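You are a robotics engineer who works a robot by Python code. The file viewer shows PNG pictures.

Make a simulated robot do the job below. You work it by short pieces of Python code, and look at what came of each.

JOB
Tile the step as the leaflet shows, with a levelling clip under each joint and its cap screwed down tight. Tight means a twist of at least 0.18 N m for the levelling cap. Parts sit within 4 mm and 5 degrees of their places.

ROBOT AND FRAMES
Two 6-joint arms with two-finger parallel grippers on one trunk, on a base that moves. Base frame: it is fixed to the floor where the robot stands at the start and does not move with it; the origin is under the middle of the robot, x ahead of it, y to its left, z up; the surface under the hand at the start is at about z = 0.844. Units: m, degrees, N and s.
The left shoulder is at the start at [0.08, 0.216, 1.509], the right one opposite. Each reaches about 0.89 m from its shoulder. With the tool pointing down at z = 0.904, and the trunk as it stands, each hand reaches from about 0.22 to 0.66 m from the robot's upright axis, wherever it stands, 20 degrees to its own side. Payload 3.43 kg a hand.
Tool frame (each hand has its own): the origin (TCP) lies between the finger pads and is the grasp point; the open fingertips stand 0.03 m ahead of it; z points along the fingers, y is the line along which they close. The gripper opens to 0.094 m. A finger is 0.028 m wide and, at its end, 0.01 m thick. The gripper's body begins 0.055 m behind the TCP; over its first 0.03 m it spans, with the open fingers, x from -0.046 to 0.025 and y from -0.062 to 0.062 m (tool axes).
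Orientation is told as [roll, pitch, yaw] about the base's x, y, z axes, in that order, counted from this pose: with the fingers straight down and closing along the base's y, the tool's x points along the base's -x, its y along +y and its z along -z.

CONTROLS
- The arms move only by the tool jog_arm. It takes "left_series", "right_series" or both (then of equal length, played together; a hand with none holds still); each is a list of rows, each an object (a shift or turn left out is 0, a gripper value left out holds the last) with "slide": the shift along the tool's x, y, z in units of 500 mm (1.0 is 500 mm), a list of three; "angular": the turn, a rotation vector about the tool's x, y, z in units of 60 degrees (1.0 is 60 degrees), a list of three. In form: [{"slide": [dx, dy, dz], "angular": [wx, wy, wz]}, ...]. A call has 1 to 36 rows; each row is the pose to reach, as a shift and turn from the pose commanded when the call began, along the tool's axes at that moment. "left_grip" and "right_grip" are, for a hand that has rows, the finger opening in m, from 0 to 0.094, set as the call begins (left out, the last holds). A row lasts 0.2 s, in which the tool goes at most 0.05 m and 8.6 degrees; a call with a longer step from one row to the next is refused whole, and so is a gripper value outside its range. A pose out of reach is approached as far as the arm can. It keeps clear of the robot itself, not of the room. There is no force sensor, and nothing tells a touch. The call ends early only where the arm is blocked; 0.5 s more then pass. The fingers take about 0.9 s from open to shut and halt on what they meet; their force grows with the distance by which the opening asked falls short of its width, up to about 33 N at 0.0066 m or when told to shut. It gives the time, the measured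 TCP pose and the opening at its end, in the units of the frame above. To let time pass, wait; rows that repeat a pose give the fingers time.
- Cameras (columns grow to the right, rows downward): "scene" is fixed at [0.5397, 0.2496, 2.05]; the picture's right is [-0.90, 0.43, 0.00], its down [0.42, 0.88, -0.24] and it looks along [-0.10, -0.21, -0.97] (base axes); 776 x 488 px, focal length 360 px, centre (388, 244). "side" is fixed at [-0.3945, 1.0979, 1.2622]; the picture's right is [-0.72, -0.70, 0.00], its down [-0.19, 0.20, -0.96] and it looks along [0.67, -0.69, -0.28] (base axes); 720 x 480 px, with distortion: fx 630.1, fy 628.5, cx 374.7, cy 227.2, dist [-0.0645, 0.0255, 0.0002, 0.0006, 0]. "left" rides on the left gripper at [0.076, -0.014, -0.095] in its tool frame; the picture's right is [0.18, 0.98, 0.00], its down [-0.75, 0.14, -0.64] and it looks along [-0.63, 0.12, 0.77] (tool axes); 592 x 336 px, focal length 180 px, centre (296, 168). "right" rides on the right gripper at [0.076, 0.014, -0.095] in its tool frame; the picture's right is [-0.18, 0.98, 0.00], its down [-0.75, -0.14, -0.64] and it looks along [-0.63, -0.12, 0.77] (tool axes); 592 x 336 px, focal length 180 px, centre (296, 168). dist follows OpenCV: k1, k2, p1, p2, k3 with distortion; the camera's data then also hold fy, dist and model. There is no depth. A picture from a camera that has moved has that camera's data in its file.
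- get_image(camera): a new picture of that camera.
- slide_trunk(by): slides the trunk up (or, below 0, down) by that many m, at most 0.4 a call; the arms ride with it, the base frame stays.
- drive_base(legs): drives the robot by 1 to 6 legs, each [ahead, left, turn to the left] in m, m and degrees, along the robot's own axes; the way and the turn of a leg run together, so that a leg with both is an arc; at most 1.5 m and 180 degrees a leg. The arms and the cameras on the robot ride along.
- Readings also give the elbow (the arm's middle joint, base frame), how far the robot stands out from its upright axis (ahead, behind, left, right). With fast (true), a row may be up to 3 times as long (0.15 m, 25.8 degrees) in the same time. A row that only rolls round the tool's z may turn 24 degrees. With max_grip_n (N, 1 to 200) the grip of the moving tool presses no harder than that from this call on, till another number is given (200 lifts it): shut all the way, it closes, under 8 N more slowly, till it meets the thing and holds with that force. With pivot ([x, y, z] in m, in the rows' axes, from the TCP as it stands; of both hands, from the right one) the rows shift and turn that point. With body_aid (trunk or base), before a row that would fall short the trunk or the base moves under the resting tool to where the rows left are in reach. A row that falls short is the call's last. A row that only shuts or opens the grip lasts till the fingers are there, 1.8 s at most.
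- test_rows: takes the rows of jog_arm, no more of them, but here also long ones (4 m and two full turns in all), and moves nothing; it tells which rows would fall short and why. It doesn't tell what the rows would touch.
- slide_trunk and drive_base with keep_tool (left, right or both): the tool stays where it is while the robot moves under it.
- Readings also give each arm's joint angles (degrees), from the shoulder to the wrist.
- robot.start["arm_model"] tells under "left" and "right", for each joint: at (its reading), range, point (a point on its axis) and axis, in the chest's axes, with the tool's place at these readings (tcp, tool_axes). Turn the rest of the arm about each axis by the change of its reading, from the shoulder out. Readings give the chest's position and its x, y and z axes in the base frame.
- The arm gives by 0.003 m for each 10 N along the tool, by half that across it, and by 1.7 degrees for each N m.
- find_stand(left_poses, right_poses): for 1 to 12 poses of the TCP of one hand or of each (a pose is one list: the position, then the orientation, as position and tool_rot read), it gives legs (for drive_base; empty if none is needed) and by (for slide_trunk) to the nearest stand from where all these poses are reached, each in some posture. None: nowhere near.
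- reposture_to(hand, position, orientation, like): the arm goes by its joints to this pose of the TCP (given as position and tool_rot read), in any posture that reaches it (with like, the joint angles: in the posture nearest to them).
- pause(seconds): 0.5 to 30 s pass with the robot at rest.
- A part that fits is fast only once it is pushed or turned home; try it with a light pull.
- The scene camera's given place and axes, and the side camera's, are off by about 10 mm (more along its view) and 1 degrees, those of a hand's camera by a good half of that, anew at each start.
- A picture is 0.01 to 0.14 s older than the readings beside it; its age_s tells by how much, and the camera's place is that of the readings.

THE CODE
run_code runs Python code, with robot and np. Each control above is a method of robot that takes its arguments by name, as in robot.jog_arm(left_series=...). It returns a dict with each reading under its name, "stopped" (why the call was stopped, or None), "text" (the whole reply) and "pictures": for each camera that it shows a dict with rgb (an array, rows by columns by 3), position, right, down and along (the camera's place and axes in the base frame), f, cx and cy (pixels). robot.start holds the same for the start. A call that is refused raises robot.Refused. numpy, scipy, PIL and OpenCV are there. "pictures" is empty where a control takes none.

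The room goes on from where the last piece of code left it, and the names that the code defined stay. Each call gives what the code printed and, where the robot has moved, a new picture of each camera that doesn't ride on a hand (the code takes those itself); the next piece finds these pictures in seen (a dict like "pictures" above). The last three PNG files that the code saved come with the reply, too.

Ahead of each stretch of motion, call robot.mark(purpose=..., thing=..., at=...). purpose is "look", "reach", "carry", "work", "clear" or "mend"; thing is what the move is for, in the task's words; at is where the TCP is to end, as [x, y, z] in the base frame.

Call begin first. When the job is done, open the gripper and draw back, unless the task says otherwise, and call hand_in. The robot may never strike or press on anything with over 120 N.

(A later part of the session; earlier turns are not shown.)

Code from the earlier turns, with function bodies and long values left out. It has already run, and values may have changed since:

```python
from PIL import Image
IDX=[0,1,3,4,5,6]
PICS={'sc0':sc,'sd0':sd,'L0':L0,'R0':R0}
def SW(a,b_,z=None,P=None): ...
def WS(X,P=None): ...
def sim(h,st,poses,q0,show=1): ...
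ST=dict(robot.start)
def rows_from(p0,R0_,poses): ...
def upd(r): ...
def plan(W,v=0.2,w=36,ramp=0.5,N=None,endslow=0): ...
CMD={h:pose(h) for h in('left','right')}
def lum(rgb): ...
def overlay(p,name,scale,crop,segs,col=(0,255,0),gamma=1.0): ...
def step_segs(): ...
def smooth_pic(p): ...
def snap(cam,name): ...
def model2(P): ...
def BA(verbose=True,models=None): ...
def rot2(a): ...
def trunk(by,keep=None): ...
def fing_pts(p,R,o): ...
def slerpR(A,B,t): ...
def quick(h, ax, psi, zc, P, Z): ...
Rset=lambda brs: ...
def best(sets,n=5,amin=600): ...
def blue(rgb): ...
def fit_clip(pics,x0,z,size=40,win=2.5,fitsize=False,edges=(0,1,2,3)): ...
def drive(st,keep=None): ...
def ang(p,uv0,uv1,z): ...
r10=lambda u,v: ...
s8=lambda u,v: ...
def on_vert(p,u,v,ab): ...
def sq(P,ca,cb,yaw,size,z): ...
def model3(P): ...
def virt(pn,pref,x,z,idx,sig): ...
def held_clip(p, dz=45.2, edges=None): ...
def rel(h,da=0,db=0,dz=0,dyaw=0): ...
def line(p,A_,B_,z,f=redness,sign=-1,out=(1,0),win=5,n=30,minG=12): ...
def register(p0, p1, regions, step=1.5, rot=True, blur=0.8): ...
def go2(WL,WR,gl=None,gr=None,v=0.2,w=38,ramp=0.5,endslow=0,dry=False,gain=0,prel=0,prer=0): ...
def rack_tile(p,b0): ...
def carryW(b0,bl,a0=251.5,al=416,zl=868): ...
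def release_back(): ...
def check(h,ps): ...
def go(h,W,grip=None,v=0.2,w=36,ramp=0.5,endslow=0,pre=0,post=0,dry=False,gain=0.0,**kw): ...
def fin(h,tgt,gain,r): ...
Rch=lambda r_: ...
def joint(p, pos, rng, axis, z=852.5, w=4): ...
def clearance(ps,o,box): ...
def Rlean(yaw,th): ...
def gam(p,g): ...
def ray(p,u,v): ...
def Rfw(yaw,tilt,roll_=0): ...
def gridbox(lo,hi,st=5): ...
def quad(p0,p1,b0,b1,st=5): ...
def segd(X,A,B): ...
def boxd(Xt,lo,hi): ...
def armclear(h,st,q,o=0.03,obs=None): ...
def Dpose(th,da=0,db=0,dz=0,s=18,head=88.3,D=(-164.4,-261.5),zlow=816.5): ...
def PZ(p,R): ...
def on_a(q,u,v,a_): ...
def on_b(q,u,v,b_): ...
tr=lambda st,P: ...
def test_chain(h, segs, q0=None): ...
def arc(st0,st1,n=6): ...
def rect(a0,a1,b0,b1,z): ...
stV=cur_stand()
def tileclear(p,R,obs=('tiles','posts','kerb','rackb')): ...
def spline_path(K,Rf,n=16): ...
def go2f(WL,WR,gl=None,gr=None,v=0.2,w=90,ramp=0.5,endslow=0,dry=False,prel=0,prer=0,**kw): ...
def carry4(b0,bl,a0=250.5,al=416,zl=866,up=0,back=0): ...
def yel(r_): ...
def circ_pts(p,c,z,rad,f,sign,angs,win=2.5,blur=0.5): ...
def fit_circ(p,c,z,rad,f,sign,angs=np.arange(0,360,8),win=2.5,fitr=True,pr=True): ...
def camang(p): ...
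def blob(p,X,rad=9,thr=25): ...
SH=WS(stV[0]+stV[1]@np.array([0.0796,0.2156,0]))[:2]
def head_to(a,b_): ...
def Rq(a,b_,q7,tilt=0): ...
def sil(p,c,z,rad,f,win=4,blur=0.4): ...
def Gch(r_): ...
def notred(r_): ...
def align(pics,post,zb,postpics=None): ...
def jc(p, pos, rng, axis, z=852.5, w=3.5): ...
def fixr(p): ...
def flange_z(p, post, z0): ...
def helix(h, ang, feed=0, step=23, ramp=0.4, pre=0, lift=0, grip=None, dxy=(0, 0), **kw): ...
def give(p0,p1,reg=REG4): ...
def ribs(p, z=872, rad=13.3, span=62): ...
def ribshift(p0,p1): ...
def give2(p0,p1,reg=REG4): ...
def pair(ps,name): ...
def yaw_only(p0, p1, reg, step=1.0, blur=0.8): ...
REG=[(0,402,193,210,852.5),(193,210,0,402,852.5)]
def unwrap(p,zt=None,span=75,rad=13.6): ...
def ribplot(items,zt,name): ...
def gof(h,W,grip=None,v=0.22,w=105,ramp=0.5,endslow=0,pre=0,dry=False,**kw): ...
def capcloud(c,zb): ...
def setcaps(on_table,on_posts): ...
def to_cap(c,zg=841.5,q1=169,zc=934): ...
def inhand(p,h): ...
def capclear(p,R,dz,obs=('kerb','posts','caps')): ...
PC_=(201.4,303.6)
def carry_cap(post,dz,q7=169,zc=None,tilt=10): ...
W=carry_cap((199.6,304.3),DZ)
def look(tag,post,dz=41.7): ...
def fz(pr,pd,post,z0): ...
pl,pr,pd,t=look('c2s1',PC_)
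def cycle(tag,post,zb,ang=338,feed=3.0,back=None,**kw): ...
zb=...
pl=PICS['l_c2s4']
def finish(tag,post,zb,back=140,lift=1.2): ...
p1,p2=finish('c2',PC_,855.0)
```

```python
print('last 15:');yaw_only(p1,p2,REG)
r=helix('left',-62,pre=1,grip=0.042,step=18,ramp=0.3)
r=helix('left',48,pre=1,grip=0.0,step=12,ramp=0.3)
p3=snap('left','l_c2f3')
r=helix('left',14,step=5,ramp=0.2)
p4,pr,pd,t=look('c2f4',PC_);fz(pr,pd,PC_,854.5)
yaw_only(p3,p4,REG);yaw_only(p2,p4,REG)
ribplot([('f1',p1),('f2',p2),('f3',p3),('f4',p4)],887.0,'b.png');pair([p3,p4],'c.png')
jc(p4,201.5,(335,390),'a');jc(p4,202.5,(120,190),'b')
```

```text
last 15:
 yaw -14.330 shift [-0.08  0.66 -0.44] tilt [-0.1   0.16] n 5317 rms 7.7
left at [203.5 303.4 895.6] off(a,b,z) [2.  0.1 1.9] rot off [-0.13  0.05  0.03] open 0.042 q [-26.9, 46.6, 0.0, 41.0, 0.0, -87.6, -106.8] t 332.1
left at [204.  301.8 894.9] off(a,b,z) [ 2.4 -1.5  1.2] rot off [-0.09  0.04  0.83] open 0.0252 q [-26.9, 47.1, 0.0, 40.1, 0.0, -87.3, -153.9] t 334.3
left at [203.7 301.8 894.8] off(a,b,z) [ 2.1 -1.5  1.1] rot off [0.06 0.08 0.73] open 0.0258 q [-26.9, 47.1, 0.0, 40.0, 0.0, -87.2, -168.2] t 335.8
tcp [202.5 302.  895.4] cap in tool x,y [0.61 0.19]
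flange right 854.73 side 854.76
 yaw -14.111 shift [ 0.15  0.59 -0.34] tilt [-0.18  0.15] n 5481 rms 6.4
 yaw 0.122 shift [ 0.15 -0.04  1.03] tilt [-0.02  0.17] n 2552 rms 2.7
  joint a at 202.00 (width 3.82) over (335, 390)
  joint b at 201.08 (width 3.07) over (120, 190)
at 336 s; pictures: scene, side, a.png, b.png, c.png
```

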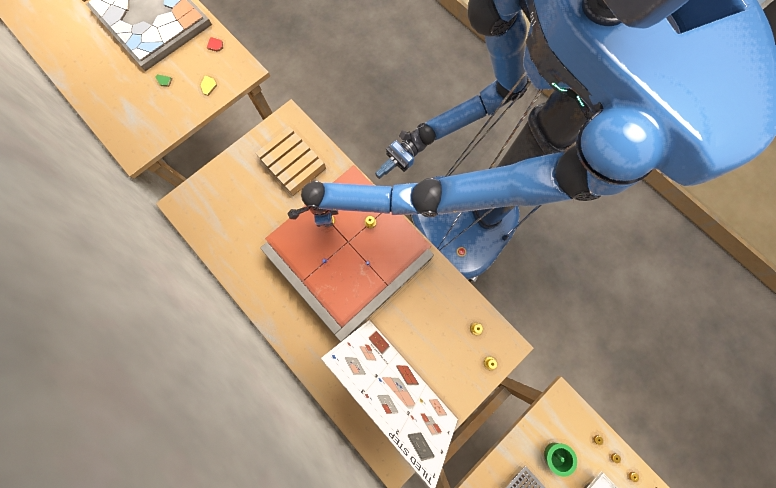

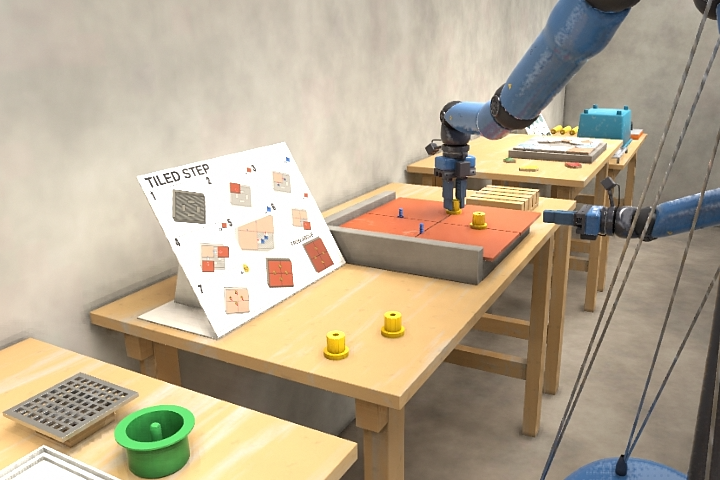

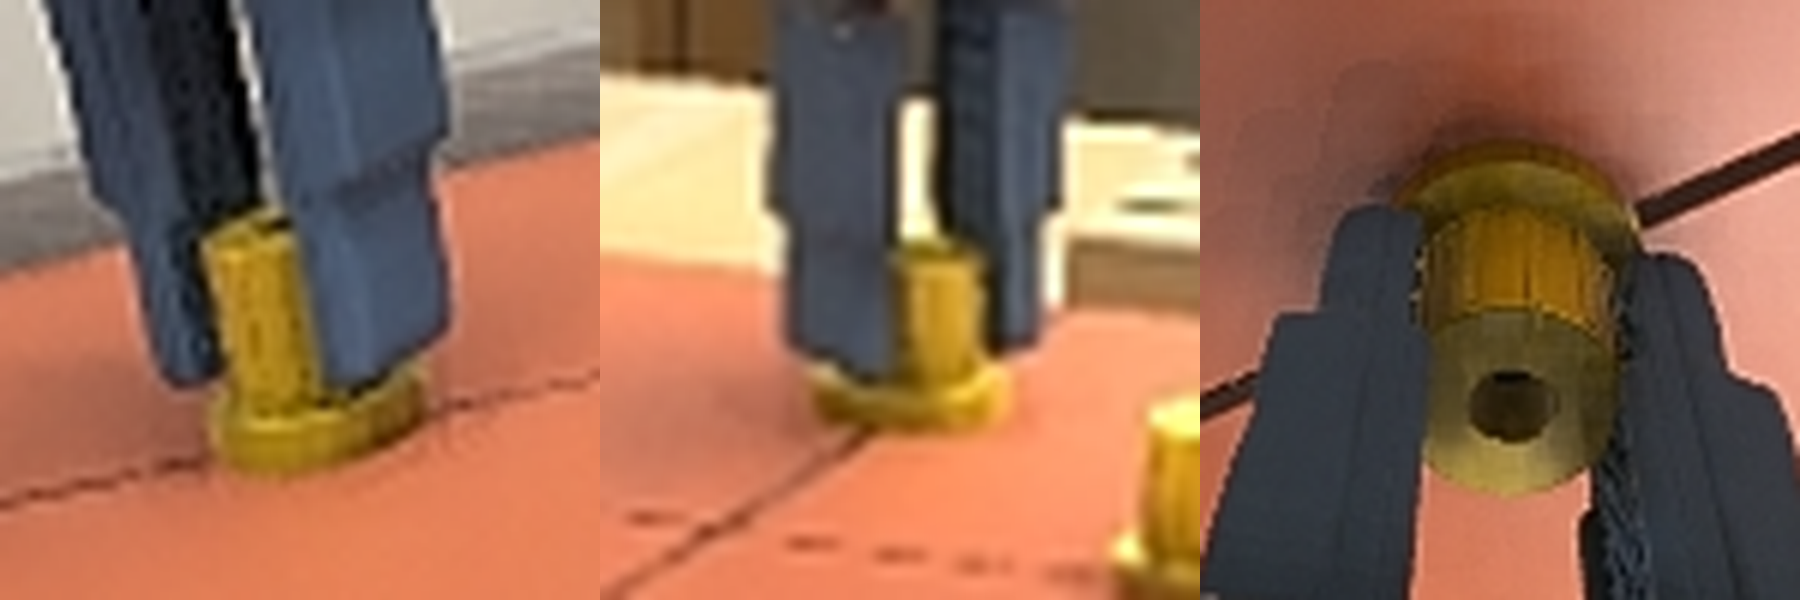

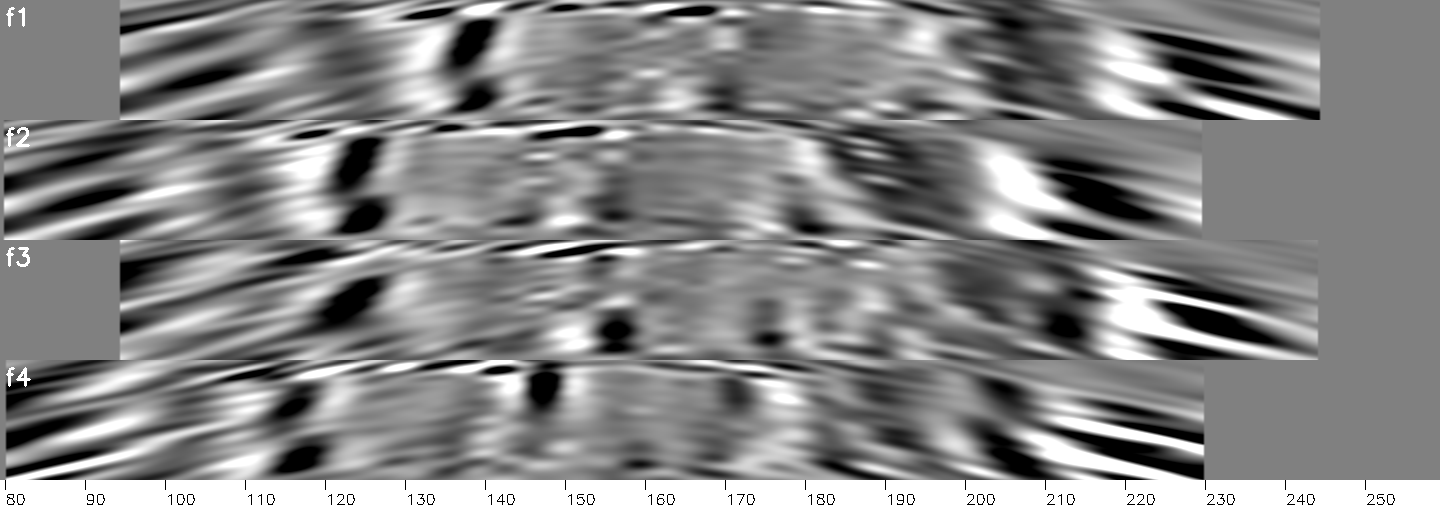

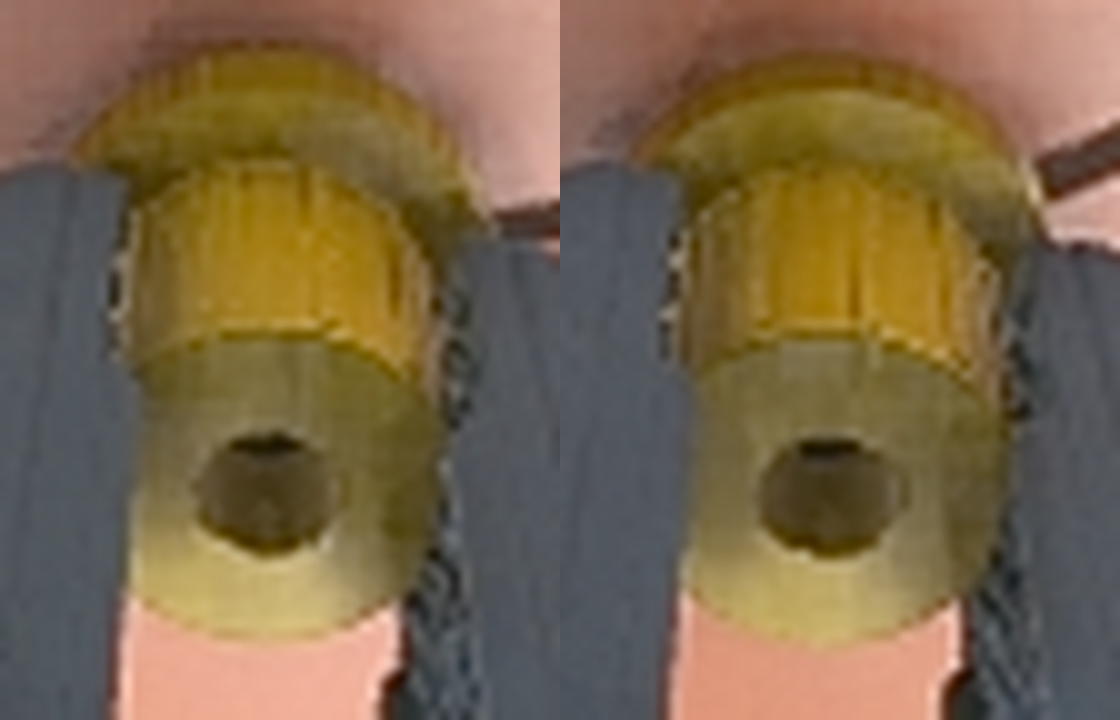

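```python
import inspect
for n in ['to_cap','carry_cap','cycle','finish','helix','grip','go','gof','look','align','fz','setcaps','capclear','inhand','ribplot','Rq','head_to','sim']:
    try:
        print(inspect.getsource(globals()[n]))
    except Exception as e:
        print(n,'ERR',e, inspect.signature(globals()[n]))
print(CMD)
```

```text
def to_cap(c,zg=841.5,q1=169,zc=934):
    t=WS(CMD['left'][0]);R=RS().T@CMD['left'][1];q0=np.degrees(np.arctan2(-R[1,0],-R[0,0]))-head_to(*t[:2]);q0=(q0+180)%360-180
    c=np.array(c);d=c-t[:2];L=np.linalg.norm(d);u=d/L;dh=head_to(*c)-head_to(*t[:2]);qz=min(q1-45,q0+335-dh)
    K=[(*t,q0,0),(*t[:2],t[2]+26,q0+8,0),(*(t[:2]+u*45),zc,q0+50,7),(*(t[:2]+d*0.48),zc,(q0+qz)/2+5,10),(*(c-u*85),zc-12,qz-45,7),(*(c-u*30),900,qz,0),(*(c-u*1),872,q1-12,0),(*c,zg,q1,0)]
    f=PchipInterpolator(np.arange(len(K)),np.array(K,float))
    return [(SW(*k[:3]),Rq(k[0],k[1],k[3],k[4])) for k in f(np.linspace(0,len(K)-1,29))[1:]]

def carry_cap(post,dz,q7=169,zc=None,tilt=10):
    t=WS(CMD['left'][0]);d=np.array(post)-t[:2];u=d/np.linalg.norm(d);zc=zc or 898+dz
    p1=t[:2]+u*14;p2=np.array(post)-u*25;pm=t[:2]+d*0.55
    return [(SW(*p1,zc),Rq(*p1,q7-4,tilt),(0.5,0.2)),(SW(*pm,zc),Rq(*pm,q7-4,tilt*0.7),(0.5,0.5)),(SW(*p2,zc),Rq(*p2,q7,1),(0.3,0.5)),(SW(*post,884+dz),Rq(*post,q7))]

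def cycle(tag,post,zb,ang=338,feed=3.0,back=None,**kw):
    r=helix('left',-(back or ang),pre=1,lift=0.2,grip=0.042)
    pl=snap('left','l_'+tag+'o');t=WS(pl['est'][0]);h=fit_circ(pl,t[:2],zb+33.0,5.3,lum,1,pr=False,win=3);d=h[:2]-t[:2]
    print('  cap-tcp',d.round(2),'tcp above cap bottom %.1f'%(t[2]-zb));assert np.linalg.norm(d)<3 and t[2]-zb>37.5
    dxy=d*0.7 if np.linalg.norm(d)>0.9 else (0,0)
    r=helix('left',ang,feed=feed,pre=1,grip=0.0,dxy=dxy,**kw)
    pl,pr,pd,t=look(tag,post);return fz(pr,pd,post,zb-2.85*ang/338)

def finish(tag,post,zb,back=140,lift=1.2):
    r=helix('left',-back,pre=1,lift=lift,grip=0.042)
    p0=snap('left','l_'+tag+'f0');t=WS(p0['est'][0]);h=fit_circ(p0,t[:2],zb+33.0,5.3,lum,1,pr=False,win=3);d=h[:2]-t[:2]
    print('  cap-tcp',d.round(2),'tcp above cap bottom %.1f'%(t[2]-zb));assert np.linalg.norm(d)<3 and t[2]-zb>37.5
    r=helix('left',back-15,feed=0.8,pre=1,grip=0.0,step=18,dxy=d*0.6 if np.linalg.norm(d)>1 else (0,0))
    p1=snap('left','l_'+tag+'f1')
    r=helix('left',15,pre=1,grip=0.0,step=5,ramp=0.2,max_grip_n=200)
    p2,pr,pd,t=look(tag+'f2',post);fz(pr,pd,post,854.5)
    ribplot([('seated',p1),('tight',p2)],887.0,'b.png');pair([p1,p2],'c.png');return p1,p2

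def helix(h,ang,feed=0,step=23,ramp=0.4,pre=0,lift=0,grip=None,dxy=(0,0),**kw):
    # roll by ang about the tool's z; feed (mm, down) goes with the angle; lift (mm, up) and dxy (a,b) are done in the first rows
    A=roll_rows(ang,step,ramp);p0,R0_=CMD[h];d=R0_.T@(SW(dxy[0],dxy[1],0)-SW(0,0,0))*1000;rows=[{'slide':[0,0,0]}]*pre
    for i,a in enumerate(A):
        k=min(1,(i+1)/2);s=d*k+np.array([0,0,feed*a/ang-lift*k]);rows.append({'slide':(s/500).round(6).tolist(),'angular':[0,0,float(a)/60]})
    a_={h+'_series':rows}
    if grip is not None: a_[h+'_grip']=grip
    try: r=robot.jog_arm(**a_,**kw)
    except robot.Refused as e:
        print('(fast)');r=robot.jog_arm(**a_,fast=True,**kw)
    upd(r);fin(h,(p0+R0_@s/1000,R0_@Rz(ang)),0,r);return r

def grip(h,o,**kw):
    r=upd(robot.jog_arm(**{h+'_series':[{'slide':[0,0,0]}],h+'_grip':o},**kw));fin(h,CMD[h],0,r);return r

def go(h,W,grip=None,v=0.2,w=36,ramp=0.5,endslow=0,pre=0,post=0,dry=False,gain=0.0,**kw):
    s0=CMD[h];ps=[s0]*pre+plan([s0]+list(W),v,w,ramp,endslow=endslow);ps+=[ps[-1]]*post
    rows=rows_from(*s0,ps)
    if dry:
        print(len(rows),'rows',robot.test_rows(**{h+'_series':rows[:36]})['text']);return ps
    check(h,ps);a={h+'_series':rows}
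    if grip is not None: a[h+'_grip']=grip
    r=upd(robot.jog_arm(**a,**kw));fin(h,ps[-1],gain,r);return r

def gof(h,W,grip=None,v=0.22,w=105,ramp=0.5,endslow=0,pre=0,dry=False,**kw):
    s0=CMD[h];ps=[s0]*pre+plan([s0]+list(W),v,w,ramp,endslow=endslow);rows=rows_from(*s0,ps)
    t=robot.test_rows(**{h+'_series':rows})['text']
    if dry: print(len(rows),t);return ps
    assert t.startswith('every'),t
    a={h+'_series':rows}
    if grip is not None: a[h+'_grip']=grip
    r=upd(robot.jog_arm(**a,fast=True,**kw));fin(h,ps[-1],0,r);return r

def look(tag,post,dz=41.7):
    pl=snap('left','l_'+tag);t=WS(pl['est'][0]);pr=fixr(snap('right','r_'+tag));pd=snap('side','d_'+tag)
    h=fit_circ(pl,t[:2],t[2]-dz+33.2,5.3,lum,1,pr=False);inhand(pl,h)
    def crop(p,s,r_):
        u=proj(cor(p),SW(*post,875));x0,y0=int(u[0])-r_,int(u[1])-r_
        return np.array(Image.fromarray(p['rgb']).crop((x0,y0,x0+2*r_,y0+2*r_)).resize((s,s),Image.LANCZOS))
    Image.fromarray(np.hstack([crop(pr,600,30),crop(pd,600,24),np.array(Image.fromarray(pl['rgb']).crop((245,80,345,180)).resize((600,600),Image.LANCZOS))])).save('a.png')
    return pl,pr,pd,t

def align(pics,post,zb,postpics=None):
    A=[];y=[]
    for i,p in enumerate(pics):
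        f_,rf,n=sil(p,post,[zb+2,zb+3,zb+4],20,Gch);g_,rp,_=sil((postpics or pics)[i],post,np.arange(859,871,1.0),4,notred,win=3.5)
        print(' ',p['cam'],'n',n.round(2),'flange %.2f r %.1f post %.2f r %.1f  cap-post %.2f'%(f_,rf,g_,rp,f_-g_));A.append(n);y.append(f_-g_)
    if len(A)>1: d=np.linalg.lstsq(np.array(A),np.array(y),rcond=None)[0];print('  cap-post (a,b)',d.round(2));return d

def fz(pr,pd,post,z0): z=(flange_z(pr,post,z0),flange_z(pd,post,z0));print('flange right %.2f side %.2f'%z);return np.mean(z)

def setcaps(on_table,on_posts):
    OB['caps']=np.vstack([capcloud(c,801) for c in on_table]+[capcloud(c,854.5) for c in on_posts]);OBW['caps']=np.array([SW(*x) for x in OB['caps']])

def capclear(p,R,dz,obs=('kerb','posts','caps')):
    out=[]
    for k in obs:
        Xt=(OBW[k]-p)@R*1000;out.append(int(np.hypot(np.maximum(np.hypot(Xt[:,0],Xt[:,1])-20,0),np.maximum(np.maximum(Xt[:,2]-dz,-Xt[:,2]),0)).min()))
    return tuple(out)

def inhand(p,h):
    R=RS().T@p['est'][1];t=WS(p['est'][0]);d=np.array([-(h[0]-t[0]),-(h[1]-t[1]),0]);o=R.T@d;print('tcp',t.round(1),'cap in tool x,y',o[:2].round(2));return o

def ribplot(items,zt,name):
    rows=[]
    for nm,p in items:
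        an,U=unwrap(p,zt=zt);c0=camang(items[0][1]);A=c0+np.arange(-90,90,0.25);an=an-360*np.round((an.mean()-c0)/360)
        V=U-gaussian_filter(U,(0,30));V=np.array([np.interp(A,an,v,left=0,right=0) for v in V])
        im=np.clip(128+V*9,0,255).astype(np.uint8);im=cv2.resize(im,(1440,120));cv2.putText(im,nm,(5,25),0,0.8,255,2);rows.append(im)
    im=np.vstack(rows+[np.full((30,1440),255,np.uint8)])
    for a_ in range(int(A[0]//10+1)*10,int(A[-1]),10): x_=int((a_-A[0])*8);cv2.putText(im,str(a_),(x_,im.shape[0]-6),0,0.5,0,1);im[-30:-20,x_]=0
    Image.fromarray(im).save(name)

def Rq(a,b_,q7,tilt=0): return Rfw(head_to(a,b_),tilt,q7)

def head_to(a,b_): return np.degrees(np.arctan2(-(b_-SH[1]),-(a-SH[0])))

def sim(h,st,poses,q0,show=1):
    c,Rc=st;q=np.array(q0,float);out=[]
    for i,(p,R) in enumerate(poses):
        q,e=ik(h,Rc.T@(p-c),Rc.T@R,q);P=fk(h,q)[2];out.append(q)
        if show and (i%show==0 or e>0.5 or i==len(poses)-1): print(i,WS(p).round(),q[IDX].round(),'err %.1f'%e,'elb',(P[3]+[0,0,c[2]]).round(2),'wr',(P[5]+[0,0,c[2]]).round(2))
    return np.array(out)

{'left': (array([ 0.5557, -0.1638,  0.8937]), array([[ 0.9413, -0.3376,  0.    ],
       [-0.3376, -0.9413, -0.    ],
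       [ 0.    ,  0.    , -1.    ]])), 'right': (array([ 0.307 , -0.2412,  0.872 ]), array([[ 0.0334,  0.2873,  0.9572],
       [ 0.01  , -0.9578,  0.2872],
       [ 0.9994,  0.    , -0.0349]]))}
at 336 s; pictures: none, as the robot has not moved
```

```python
P1=np.array([100.1,202.9]);P2=np.array([201.2,99.8]);P3=np.array([201.4,303.]);P4=np.array([303,200.3])
c3=(323.9,-301.9);c4=(277.9,-410.8)
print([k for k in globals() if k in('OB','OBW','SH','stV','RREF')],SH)
W=to_cap(c3);ps=gof('left',W,grip=0.05,pre=1,endslow=0.5,dry=True)
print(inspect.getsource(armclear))
print(ST.keys() if hasattr(ST,'keys') else type(ST))
```

```text
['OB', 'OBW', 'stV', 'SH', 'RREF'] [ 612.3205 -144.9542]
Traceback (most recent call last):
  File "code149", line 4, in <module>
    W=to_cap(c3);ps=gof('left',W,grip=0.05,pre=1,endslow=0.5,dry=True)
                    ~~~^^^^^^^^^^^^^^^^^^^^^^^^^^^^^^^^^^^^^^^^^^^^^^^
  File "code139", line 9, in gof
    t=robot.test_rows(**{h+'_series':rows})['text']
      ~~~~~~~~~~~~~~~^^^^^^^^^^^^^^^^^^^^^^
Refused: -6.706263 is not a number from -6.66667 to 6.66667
at 336 s; pictures: none, as the robot has not moved
```

```python
print(head_to(*P3),head_to(*c3),head_to(*P1),head_to(*c4),head_to(*P2))
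W=to_cap(c3,q1=110);ps=gof('left',W,grip=0.05,pre=1,endslow=0.5,dry=True)
print(ST.keys() if hasattr(ST,'keys') else type(ST))
```

```text
-47.46899975876464 28.553098075066625 -34.18082855636782 38.482759524229074 -30.766795981043554
24 every row is in reach
dict_keys(['stopped', 'text', 'time_s', 'left_position', 'left_tool_rot', 'left_opening', 'left_joint angles', 'left_elbow', 'right_position', 'right_tool_rot', 'right_opening', 'right_joint angles', 'right_elbow', 'trunk travel left (down, up)', 'robot x, y, heading', 'stands out', 'chest position', 'chest axes', 'pictures', 'arm_model', "right joints allow a turn about the tool's z of", "left joints allow a turn about the tool's z of", 'right hand out of reach, approached as far as the arm can'])
at 336 s; pictures: scene, side
```

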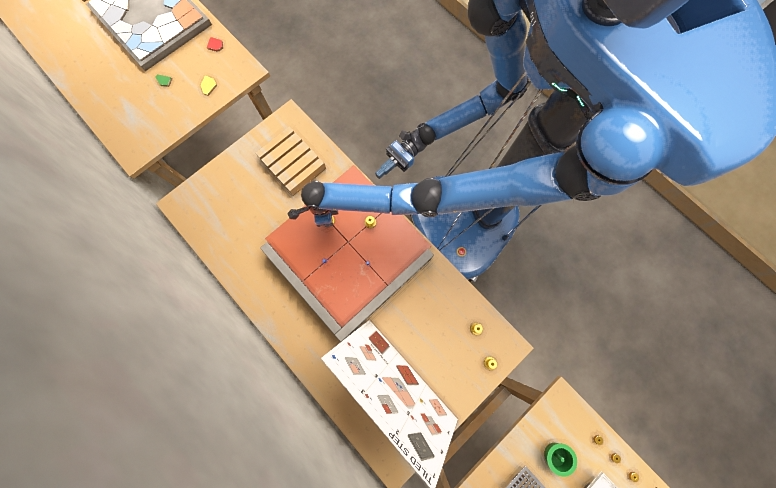

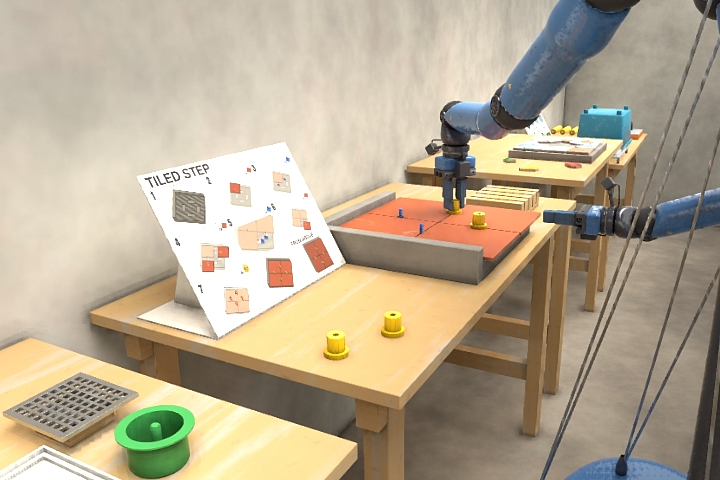

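```python
setcaps([c4],[P4])
qcur=np.array(ST['left_joint angles']);print(qcur,IDX)
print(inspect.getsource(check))
try:
    q0=getq('left')
except Exception as e: print(e)
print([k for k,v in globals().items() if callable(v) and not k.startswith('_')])
```

```text
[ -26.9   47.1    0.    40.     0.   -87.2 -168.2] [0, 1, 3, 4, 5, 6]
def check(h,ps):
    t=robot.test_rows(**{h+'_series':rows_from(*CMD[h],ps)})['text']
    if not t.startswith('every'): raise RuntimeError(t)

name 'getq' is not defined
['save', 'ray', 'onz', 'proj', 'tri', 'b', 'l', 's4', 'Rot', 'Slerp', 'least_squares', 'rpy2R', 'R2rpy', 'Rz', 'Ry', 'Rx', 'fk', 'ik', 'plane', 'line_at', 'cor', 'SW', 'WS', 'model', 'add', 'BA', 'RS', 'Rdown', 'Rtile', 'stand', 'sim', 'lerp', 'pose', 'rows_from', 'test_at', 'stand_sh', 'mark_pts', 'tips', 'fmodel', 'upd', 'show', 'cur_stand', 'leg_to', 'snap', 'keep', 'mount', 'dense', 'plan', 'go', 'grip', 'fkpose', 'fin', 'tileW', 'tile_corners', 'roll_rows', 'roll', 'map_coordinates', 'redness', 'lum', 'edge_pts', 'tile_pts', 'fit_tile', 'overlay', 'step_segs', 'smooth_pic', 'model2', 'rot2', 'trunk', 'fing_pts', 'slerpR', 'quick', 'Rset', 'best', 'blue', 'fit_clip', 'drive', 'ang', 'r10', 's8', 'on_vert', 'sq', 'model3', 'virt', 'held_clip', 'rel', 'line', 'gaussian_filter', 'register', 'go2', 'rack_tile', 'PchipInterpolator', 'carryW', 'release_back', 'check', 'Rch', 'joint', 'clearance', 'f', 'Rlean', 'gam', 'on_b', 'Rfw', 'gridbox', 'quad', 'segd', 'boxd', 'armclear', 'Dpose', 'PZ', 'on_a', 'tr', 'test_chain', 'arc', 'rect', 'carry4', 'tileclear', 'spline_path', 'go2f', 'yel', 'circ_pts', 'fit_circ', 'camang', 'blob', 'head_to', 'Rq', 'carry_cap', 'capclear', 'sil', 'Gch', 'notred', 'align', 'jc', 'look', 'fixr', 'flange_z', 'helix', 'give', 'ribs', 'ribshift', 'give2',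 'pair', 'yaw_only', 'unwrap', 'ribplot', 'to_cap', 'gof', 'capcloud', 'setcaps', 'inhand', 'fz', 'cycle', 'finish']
at 336 s; pictures: none, as the robot has not moved
```

```python
def carry_cap2(post,dz,qs,q7=169,zc=None,tilt=10,ztop=884):
    t=WS(CMD['left'][0]);d=np.array(post)-t[:2];u=d/np.linalg.norm(d);zc=zc or 898+dz
    p1=t[:2]+u*14;p2=np.array(post)-u*25;pm=t[:2]+d*0.55
    return [(SW(*p1,zc),Rq(*p1,qs+2,tilt),(0.5,0.2)),(SW(*pm,zc),Rq(*pm,qs+(q7-qs)*0.6,tilt*0.7),(0.5,0.5)),(SW(*p2,zc),Rq(*p2,q7-1,1),(0.3,0.5)),(SW(*post,ztop+dz),Rq(*post,q7))]
Q=sim('left',stV,ps,qcur,show=3)
for i in range(0,len(ps),2): print(i,armclear('left',stV,Q[i],o=0.05))
sv=CMD['left'];CMD['left']=ps[-1]
W2=carry_cap2(P1+[-2,0.7],41.7,110);ps2=plan([CMD['left']]+W2,0.22,36,0.5,endslow=0.4)
CMD['left']=sv
Q2=sim('left',stV,ps2,Q[-1],show=3)
for i in range(0,len(ps2),2): print(i,armclear('left',stV,Q2[i],o=0.026),capclear(*ps2[i],41.7))
print(sim('left',stV,[(SW(*P1,z),Rq(*P1,169)) for z in (940,926,905,895)],Q2[-1]))
```

```text
elb [0.09 0.22 1.01] wr [0.38 0.27 1.13]
15 [ 305. -208.  923.] [  32.   -7.  126.   -0. -111.   16.] err 0.0 elb [0.07 0.21 1.01] wr [0.32 0.37 1.13]
18 [ 318. -274.  899.] [  44.   -3.  117.   -0. -114.   66.] err 0.0 elb [0.09 0.23 1.01] wr [0.31 0.44 1.1 ]
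21 [ 324. -302.  852.] [  49.   -4.  109.   -0. -105.  108.] err 0.0 elb [0.09 0.22 1.01] wr [0.29 0.46 1.06]
23 [ 324. -302.  842.] [  49.   -4.  107.   -0. -103.  110.] err 0.0 elb [0.09 0.22 1.01] wr [0.29 0.46 1.05]
0 {'leaflet': (328, 'fing'), 'brace': (429, 'fore'), 'foot': (373, 'fing'), 'kerb': (148, 'cam'), 'tiles': (11, 'fing'), 'posts': (0, 'fing'), 'wall': (322, 'cam'), 'table': (209, 'fing'), 'rack': (136, 'fing'), 'rackb': (136, 'fing'), 'front': (147, 'fing'), 'caps': (103, 'body')}
2 {'leaflet': (334, 'fing'), 'brace': (430, 'fore'), 'foot': (378, 'fing'), 'kerb': (169, 'cam'), 'tiles': (39, 'fing'), 'posts': (15, 'fing'), 'wall': (317, 'cam'), 'table': (223, 'fing'), 'rack': (142, 'fing'), 'rackb': (142, 'fing'), 'front': (156, 'fing'), 'caps': (106, 'fing')}
4 {'leaflet': (274, 'cam'), 'brace': (352, 'cam'), 'foot': (351, 'cam'), 'kerb': (152, 'fore'), 'tiles': (47, 'fing'), 'posts': (30, 'fing'), 'wall': (340, 'cam'), 'table': (241, 'fing'), 'rack': (186, 'fing'), 'rackb': (186, 'fing'), 'front': (156, 'fing'), 'caps': (65, 'fing')}
6 {'leaflet': (224, 'cam'), 'brace': (293, 'cam'), 'foot': (316, 'cam'), 'kerb': (121, 'fore'), 'tiles': (46, 'fing'), 'posts': (56, 'fing'), 'wall': (395, 'cam'), 'table': (244, 'fing'), 'rack': (273, 'fing'), 'rackb': (273, 'fing'), 'front': (133, 'fing'), 'caps': (43, 'fing')}
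8 {'leaflet': (200, 'fing'), 'brace': (297, 'cam'), 'foot': (275, 'fing'), 'kerb': (75, 'fing'), 'tiles': (46, 'fing'), 'posts': (33, 'fing'), 'wall': (425, 'fing'), 'table': (258, 'fing'), 'rack': (371, 'body'), 'rackb': (371, 'body'), 'front': (152, 'fing'), 'caps': (91, 'fing')}
10 {'leaflet': (179, 'fing'), 'brace': (287, 'body'), 'foot': (266, 'fing'), 'kerb': (25, 'fing'), 'tiles': (46, 'fing'), 'posts': (95, 'fing'), 'wall': (434, 'body'), 'table': (273, 'fing'), 'rack': (438, 'body'), 'rackb': (438, 'body'), 'front': (201, 'fing'), 'caps': (155, 'fing')}
12 {'leaflet': (194, 'fing'), 'brace': (268, 'body'), 'foot': (284, 'fing'), 'kerb': (33, 'fing'), 'tiles': (67, 'fing'), 'posts': (162, 'fing'), 'wall': (449, 'body'), 'table': (294, 'fing'), 'rack': (515, 'body'), 'rackb': (515, 'body'), 'front': (266, 'fing'), 'caps': (230, 'fing')}
14 {'leaflet': (217, 'fing'), 'brace': (297, 'body'), 'foot': (310, 'fing'), 'kerb': (106, 'fing'), 'tiles': (140, 'fing'), 'posts': (240, 'fing'), 'wall': (478, 'body'), 'table': (320, 'fing'), 'rack': (606, 'fing'), 'rackb': (606, 'fing'), 'front': (336, 'fing'), 'caps': (202, 'fing')}
16 {'leaflet': (211, 'fing'), 'brace': (293, 'body'), 'foot': (305, 'fing'), 'kerb': (165, 'cam'), 'tiles': (201, 'cam'), 'posts': (306, 'fing'), 'wall': (473, 'body'), 'table': (316, 'fing'), 'rack': (629, 'cam'), 'rackb': (629, 'cam'), 'front': (366, 'cam'), 'caps': (145, 'fing')}
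18 {'leaflet': (212, 'fing'), 'brace': (312, 'body'), 'foot': (310, 'fing'), 'kerb': (181, 'cam'), 'tiles': (217, 'cam'), 'posts': (298, 'cam'), 'wall': (494, 'body'), 'table': (320, 'fing'), 'rack': (638, 'elbow'), 'rackb': (638, 'elbow'), 'front': (368, 'elbow'), 'caps': (115, 'fing')}
20 {'leaflet': (209, 'fing'), 'brace': (278, 'cam'), 'foot': (302, 'cam'), 'kerb': (203, 'fore'), 'tiles': (221, 'fore'), 'posts': (327, 'cam'), 'wall': (460, 'cam'), 'table': (312, 'cam'), 'rack': (639, 'elbow'), 'rackb': (639, 'elbow'), 'front': (369, 'elbow'), 'caps': (69, 'fing')}
22 {'leaflet': (190, 'cam'), 'brace': (268, 'cam'), 'foot': (277, 'cam'), 'kerb': (200, 'fore'), 'tiles': (219, 'fore'), 'posts': (333, 'cam'), 'wall': (448, 'cam'), 'table': (287, 'cam'), 'rack': (639, 'elbow'), 'rackb': (639, 'elbow'), 'front': (369, 'elbow'), 'caps': (60, 'fing')}
0 [ 324. -301.  847.] [  49.   -4.  109.    0. -104.  110.] err 0.0 elb [0.09 0.22 1.01] wr [0.29 0.46 1.05]
3 [ 303. -256.  938.] [  40.   -5.  126.   -0. -112.  117.] err 0.0 elb [0.08 0.22 1.01] wr [0.31 0.41 1.14]
6 [ 251. -138.  940.] [  19.    1.  120.   -1. -113.  134.] err 0.0 elb [0.12 0.23 1.01] wr [0.4  0.32 1.14]
9 [198. -20. 940.] [   4.   12.  106.   -1. -112.  148.] err 0.0 elb [0.19 0.22 1.03] wr [0.49 0.24 1.14]
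12 [145.  98. 940.] [  -7.   28.   82.   -1. -107.  160.] err 0.0 elb [0.28 0.19 1.07] wr [0.59 0.15 1.14]
15 [103. 193. 932.] [-13.  47.  46.   0. -93. 169.] err 0.0 elb [0.36 0.15 1.15] wr [0.67 0.08 1.14]
17 [ 98. 204. 926.] [-13.  51.  38.   0. -89. 169.] err 0.0 elb [0.38 0.14 1.17] wr [0.68 0.07 1.13]
0 {'leaflet': (193, 'cam'), 'brace': (268, 'cam'), 'foot': (280, 'cam'), 'kerb': (200, 'fore'), 'tiles': (219, 'fore'), 'posts': (333, 'cam'), 'wall': (448, 'cam'), 'table': (290, 'cam'), 'rack': (639, 'elbow'), 'rackb': (639, 'upper'), 'front': (369, 'elbow'), 'caps': (72, 'fing')} (252, 393, 78)
2 {'leaflet': (224, 'fing'), 'brace': (271, 'cam'), 'foot': (320, 'fing'), 'kerb': (209, 'fore'), 'tiles': (225, 'fore'), 'posts': (337, 'cam'), 'wall': (453, 'cam'), 'table': (330, 'fing'), 'rack': (638, 'elbow'), 'rackb': (638, 'upper'), 'front': (369, 'upper'), 'caps': (101, 'fing')} (240, 379, 100)
4 {'leaflet': (207, 'fing'), 'brace': (247, 'cam'), 'foot': (297, 'fing'), 'kerb': (166, 'fing'), 'tiles': (200, 'fing'), 'posts': (284, 'cam'), 'wall': (427, 'cam'), 'table': (307, 'fing'), 'rack': (636, 'elbow'), 'rackb': (636, 'elbow'), 'front': (364, 'fore'), 'caps': (171, 'fing')} (171, 303, 171)
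6 {'leaflet': (176, 'fing'), 'brace': (217, 'cam'), 'foot': (265, 'fing'), 'kerb': (90, 'fing'), 'tiles': (126, 'fing'), 'posts': (216, 'fing'), 'wall': (393, 'cam'), 'table': (275, 'fing'), 'rack': (567, 'cam'), 'rackb': (567, 'cam'), 'front': (335, 'body'), 'caps': (248, 'fing')} (92, 218, 248)
8 {'leaflet': (146, 'fing'), 'brace': (213, 'cam'), 'foot': (233, 'fing'), 'kerb': (36, 'fing'), 'tiles': (66, 'fing'), 'posts': (133, 'fing'), 'wall': (358, 'cam'), 'table': (243, 'fing'), 'rack': (494, 'cam'), 'rackb': (494, 'cam'), 'front': (286, 'fing'), 'caps': (230, 'body')} (26, 135, 237)
10 {'leaflet': (127, 'fing'), 'brace': (215, 'body'), 'foot': (209, 'fing'), 'kerb': (35, 'fing'), 'tiles': (55, 'fing'), 'posts': (60, 'fing'), 'wall': (321, 'cam'), 'table': (213, 'fing'), 'rack': (426, 'cam'), 'rackb': (426, 'cam'), 'front': (253, 'fing'), 'caps': (179, 'fing')} (23, 61, 183)
12 {'leaflet': (149, 'fing'), 'brace': (238, 'body'), 'foot': (217, 'fing'), 'kerb': (81, 'fing'), 'tiles': (56, 'fing'), 'posts': (41, 'fing'), 'wall': (280, 'cam'), 'table': (184, 'fing'), 'rack': (357, 'fing'), 'rackb': (357, 'fing'), 'front': (237, 'fing'), 'caps': (150, 'fing')} (82, 39, 153)
14 {'leaflet': (187, 'body'), 'brace': (270, 'body'), 'foot': (244, 'fing'), 'kerb': (92, 'fing'), 'tiles': (55, 'fing'), 'posts': (33, 'fing'), 'wall': (242, 'cam'), 'table': (158, 'fing'), 'rack': (289, 'fing'), 'rackb': (289, 'fing'), 'front': (245, 'body'), 'caps': (153, 'body')} (94, 20, 156)
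16 {'leaflet': (202, 'body'), 'brace': (289, 'body'), 'foot': (258, 'fing'), 'kerb': (76, 'fing'), 'tiles': (44, 'fing'), 'posts': (19, 'fing'), 'wall': (226, 'cam'), 'table': (140, 'fing'), 'rack': (260, 'fing'), 'rackb': (260, 'fing'), 'front': (251, 'body'), 'caps': (156, 'body')} (79, 7, 166)
0 [100. 203. 940.] [-14.  50.  43.   0. -93. 169.] err 0.0 elb [0.37 0.15 1.17] wr [0.68 0.07 1.14]
1 [100. 203. 926.] [-14.  50.  40.   0. -90. 169.] err 0.0 elb [0.37 0.15 1.17] wr [0.68 0.07 1.13]
2 [100. 203. 905.] [-14.  51.  33.   0. -85. 169.] err 0.0 elb [0.38 0.14 1.18] wr [0.68 0.07 1.11]
3 [100. 203. 895.] [-14.  53.  29.   0. -82. 169.] err 0.0 elb [0.38 0.14 1.18] wr [0.68 0.07 1.1 ]
[[-13.5295  49.6514   0.      42.9882   0.0261 -92.668  169.0084]
 [-13.5302  50.0841   0.      39.6256   0.0261 -89.7381 169.0075]
 [-13.5312  51.4218   0.      33.1803   0.0263 -84.6305 169.0058]
 [-13.5316  52.5706   0.      29.048    0.0265 -81.647  169.0047]]
at 336 s; pictures: none, as the robot has not moved
```

```python
robot.mark(purpose='reach',thing='levelling cap 3',at=SW(*c3,841.5).tolist())
W=to_cap(c3,q1=110);r=gof('left',W,grip=0.05,pre=2,endslow=0.5)
pl=snap('left','l_c3a');t=WS(pl['est'][0]);h=fit_circ(pl,t[:2],834.2,5.3,lum,1,win=3.5);inhand(pl,h)
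Image.fromarray(pl['rgb']).resize((1184,672),Image.LANCZOS).save('a.png')
```

```text
left at [ 323.4 -303.1  842.1] off(a,b,z) [-0.5 -1.2  0.6] rot off [-0.07 -0.07 -0.25] open 0.0498 q [49.6, -4.0, 0.0, 107.6, 0.3, -103.6, 109.5] t 341.9
 circle z=834.2 [ 324.78 -303.66    5.3 ] n 45 sd 0.10
tcp [ 323.2 -303.1  842.3] cap in tool x,y [-1.58  0.67]
at 342 s; pictures: scene, side, a.png
```

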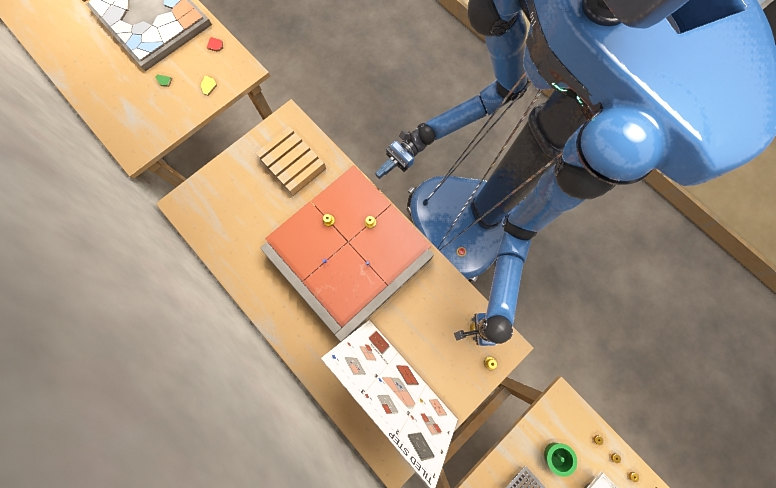

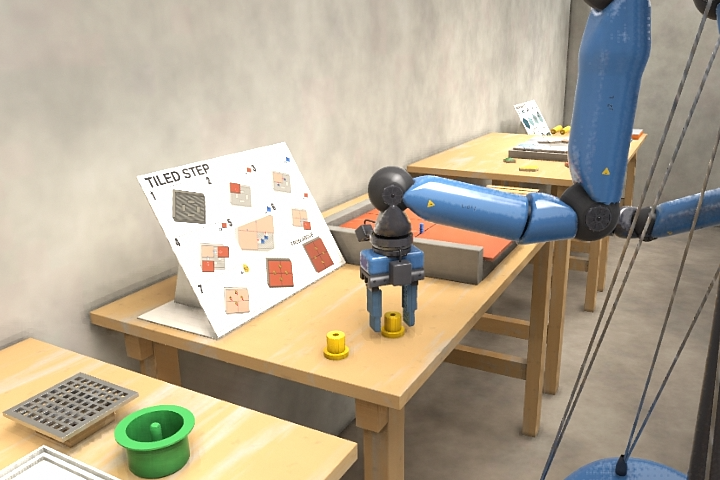

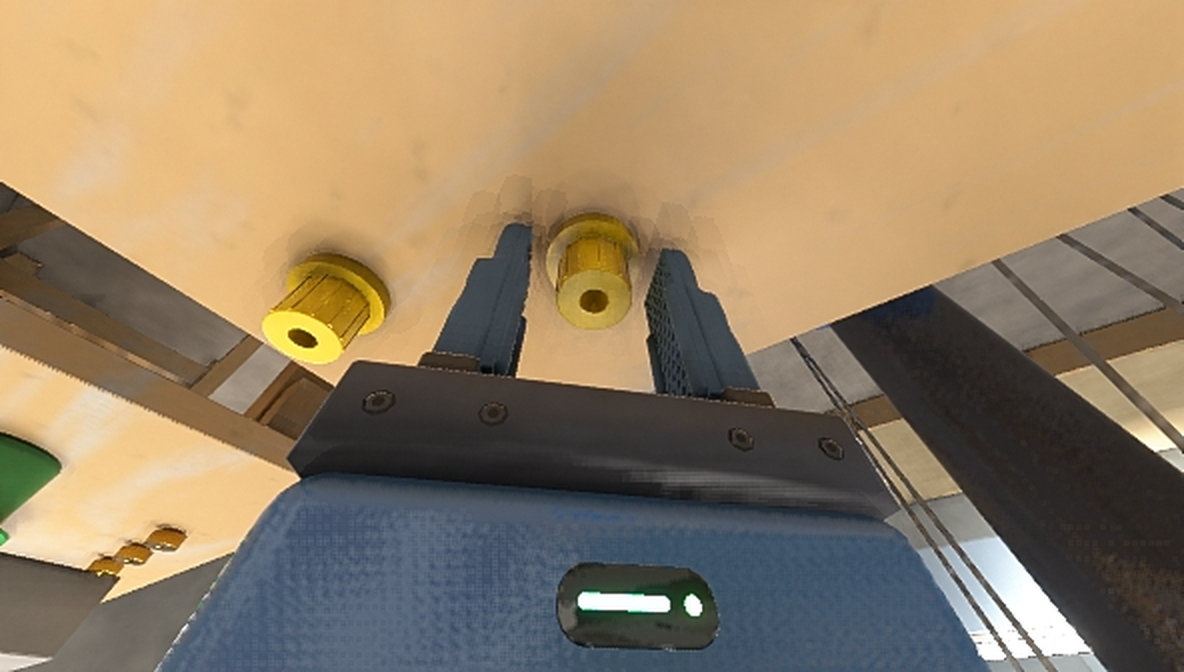

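```python
p,R=CMD['left'];p2=p+(SW(1.5,-0.3,0)-SW(0,0,0))
rows=rows_from(p,R,[(p2,R)]*4)
r=upd(robot.jog_arm(left_series=rows,left_grip=0.0,max_grip_n=14));fin('left',(p2,R),0,r)
pl=snap('left','l_c3b');t=WS(pl['est'][0]);h=fit_circ(pl,t[:2],834.2,5.3,lum,1,win=3.5);inhand(pl,h);print(ST['left_opening'])
Image.fromarray(pl['rgb']).crop((220,60,380,200)).resize((960,840),Image.LANCZOS).save('a.png')
```

```text
left at [ 324.6 -302.8  842.6] off(a,b,z) [-0.8 -0.6  1.1] rot off [-0.07 -0.07 -0.25] open 0.0297 q [49.6, -4.2, 0.0, 107.8, 0.2, -103.6, 109.4] t 343.2
 circle z=834.2 [ 325.05 -303.43    5.35] n 45 sd 0.45
tcp [ 323.9 -302.6  842.5] cap in tool x,y [-1.42  0.2 ]
0.0297
at 343 s; pictures: scene, side, a.png
```

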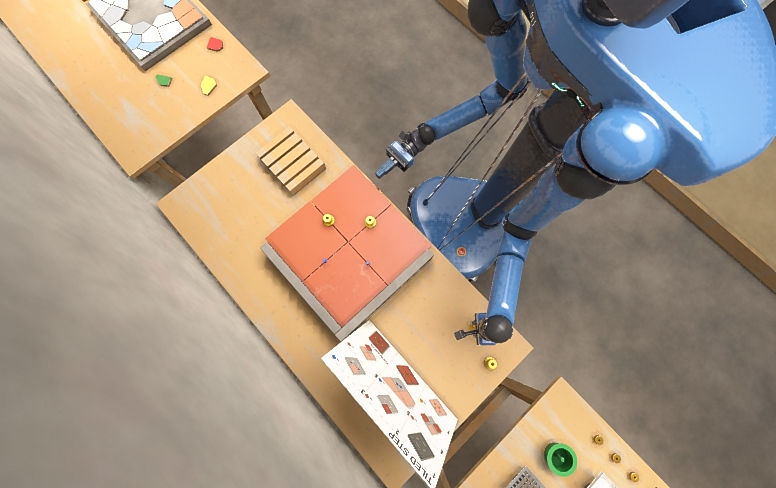

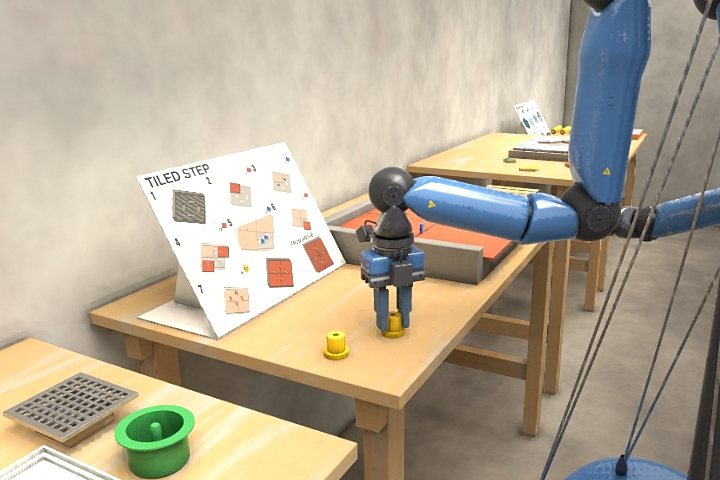

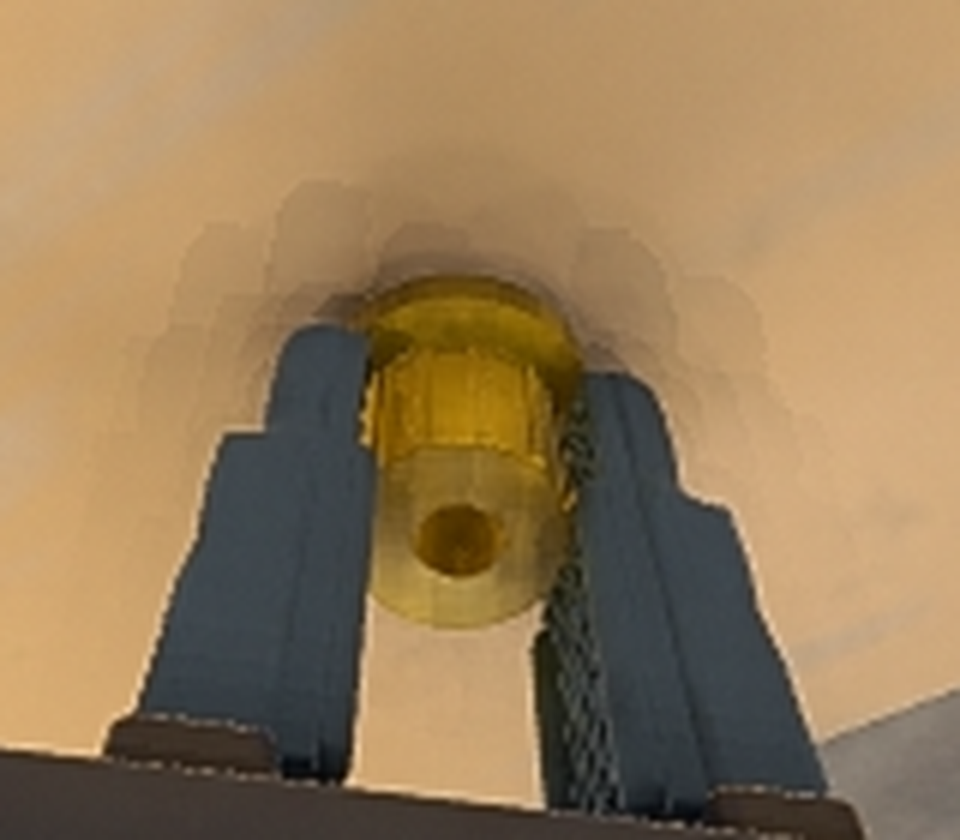

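```python
DZ=41.6
setcaps([c4],[P4,P3])
cmd=P1+[-1.5,0.7]
robot.mark(purpose='carry',thing='levelling cap 3',at=SW(*P1,905).tolist())
W=carry_cap2(cmd,DZ,110)
r=go('left',W,v=0.22,endslow=0.4)
pl,pr,pd,t=look('c3c',P1,DZ);d=align([pr,pd],P1,t[2]-DZ);print(ST['chest position'])
```

```text
left at [100.1 201.6 926.2] off(a,b,z) [ 1.5 -2.   0.6] rot off [-0.   -0.14  0.16] open 0.026 q [-13.5, 49.7, 0.0, 40.7, -0.1, -90.2, 169.1] t 347.4
tcp [ 99.4 202.1 926.5] cap in tool x,y [-1.34  0.23]
  right n [ 0.26 -0.97] flange 0.36 r 19.0 post -0.83 r 4.2  cap-post 1.19
  side n [-0.9  -0.43] flange 0.13 r 19.7 post 0.77 r 4.5  cap-post -0.64
  cap-post (a,b) [ 1.15 -0.92]
[-0.0603, -0.0626, 1.3722]
at 347 s; pictures: scene, side, a.png
```

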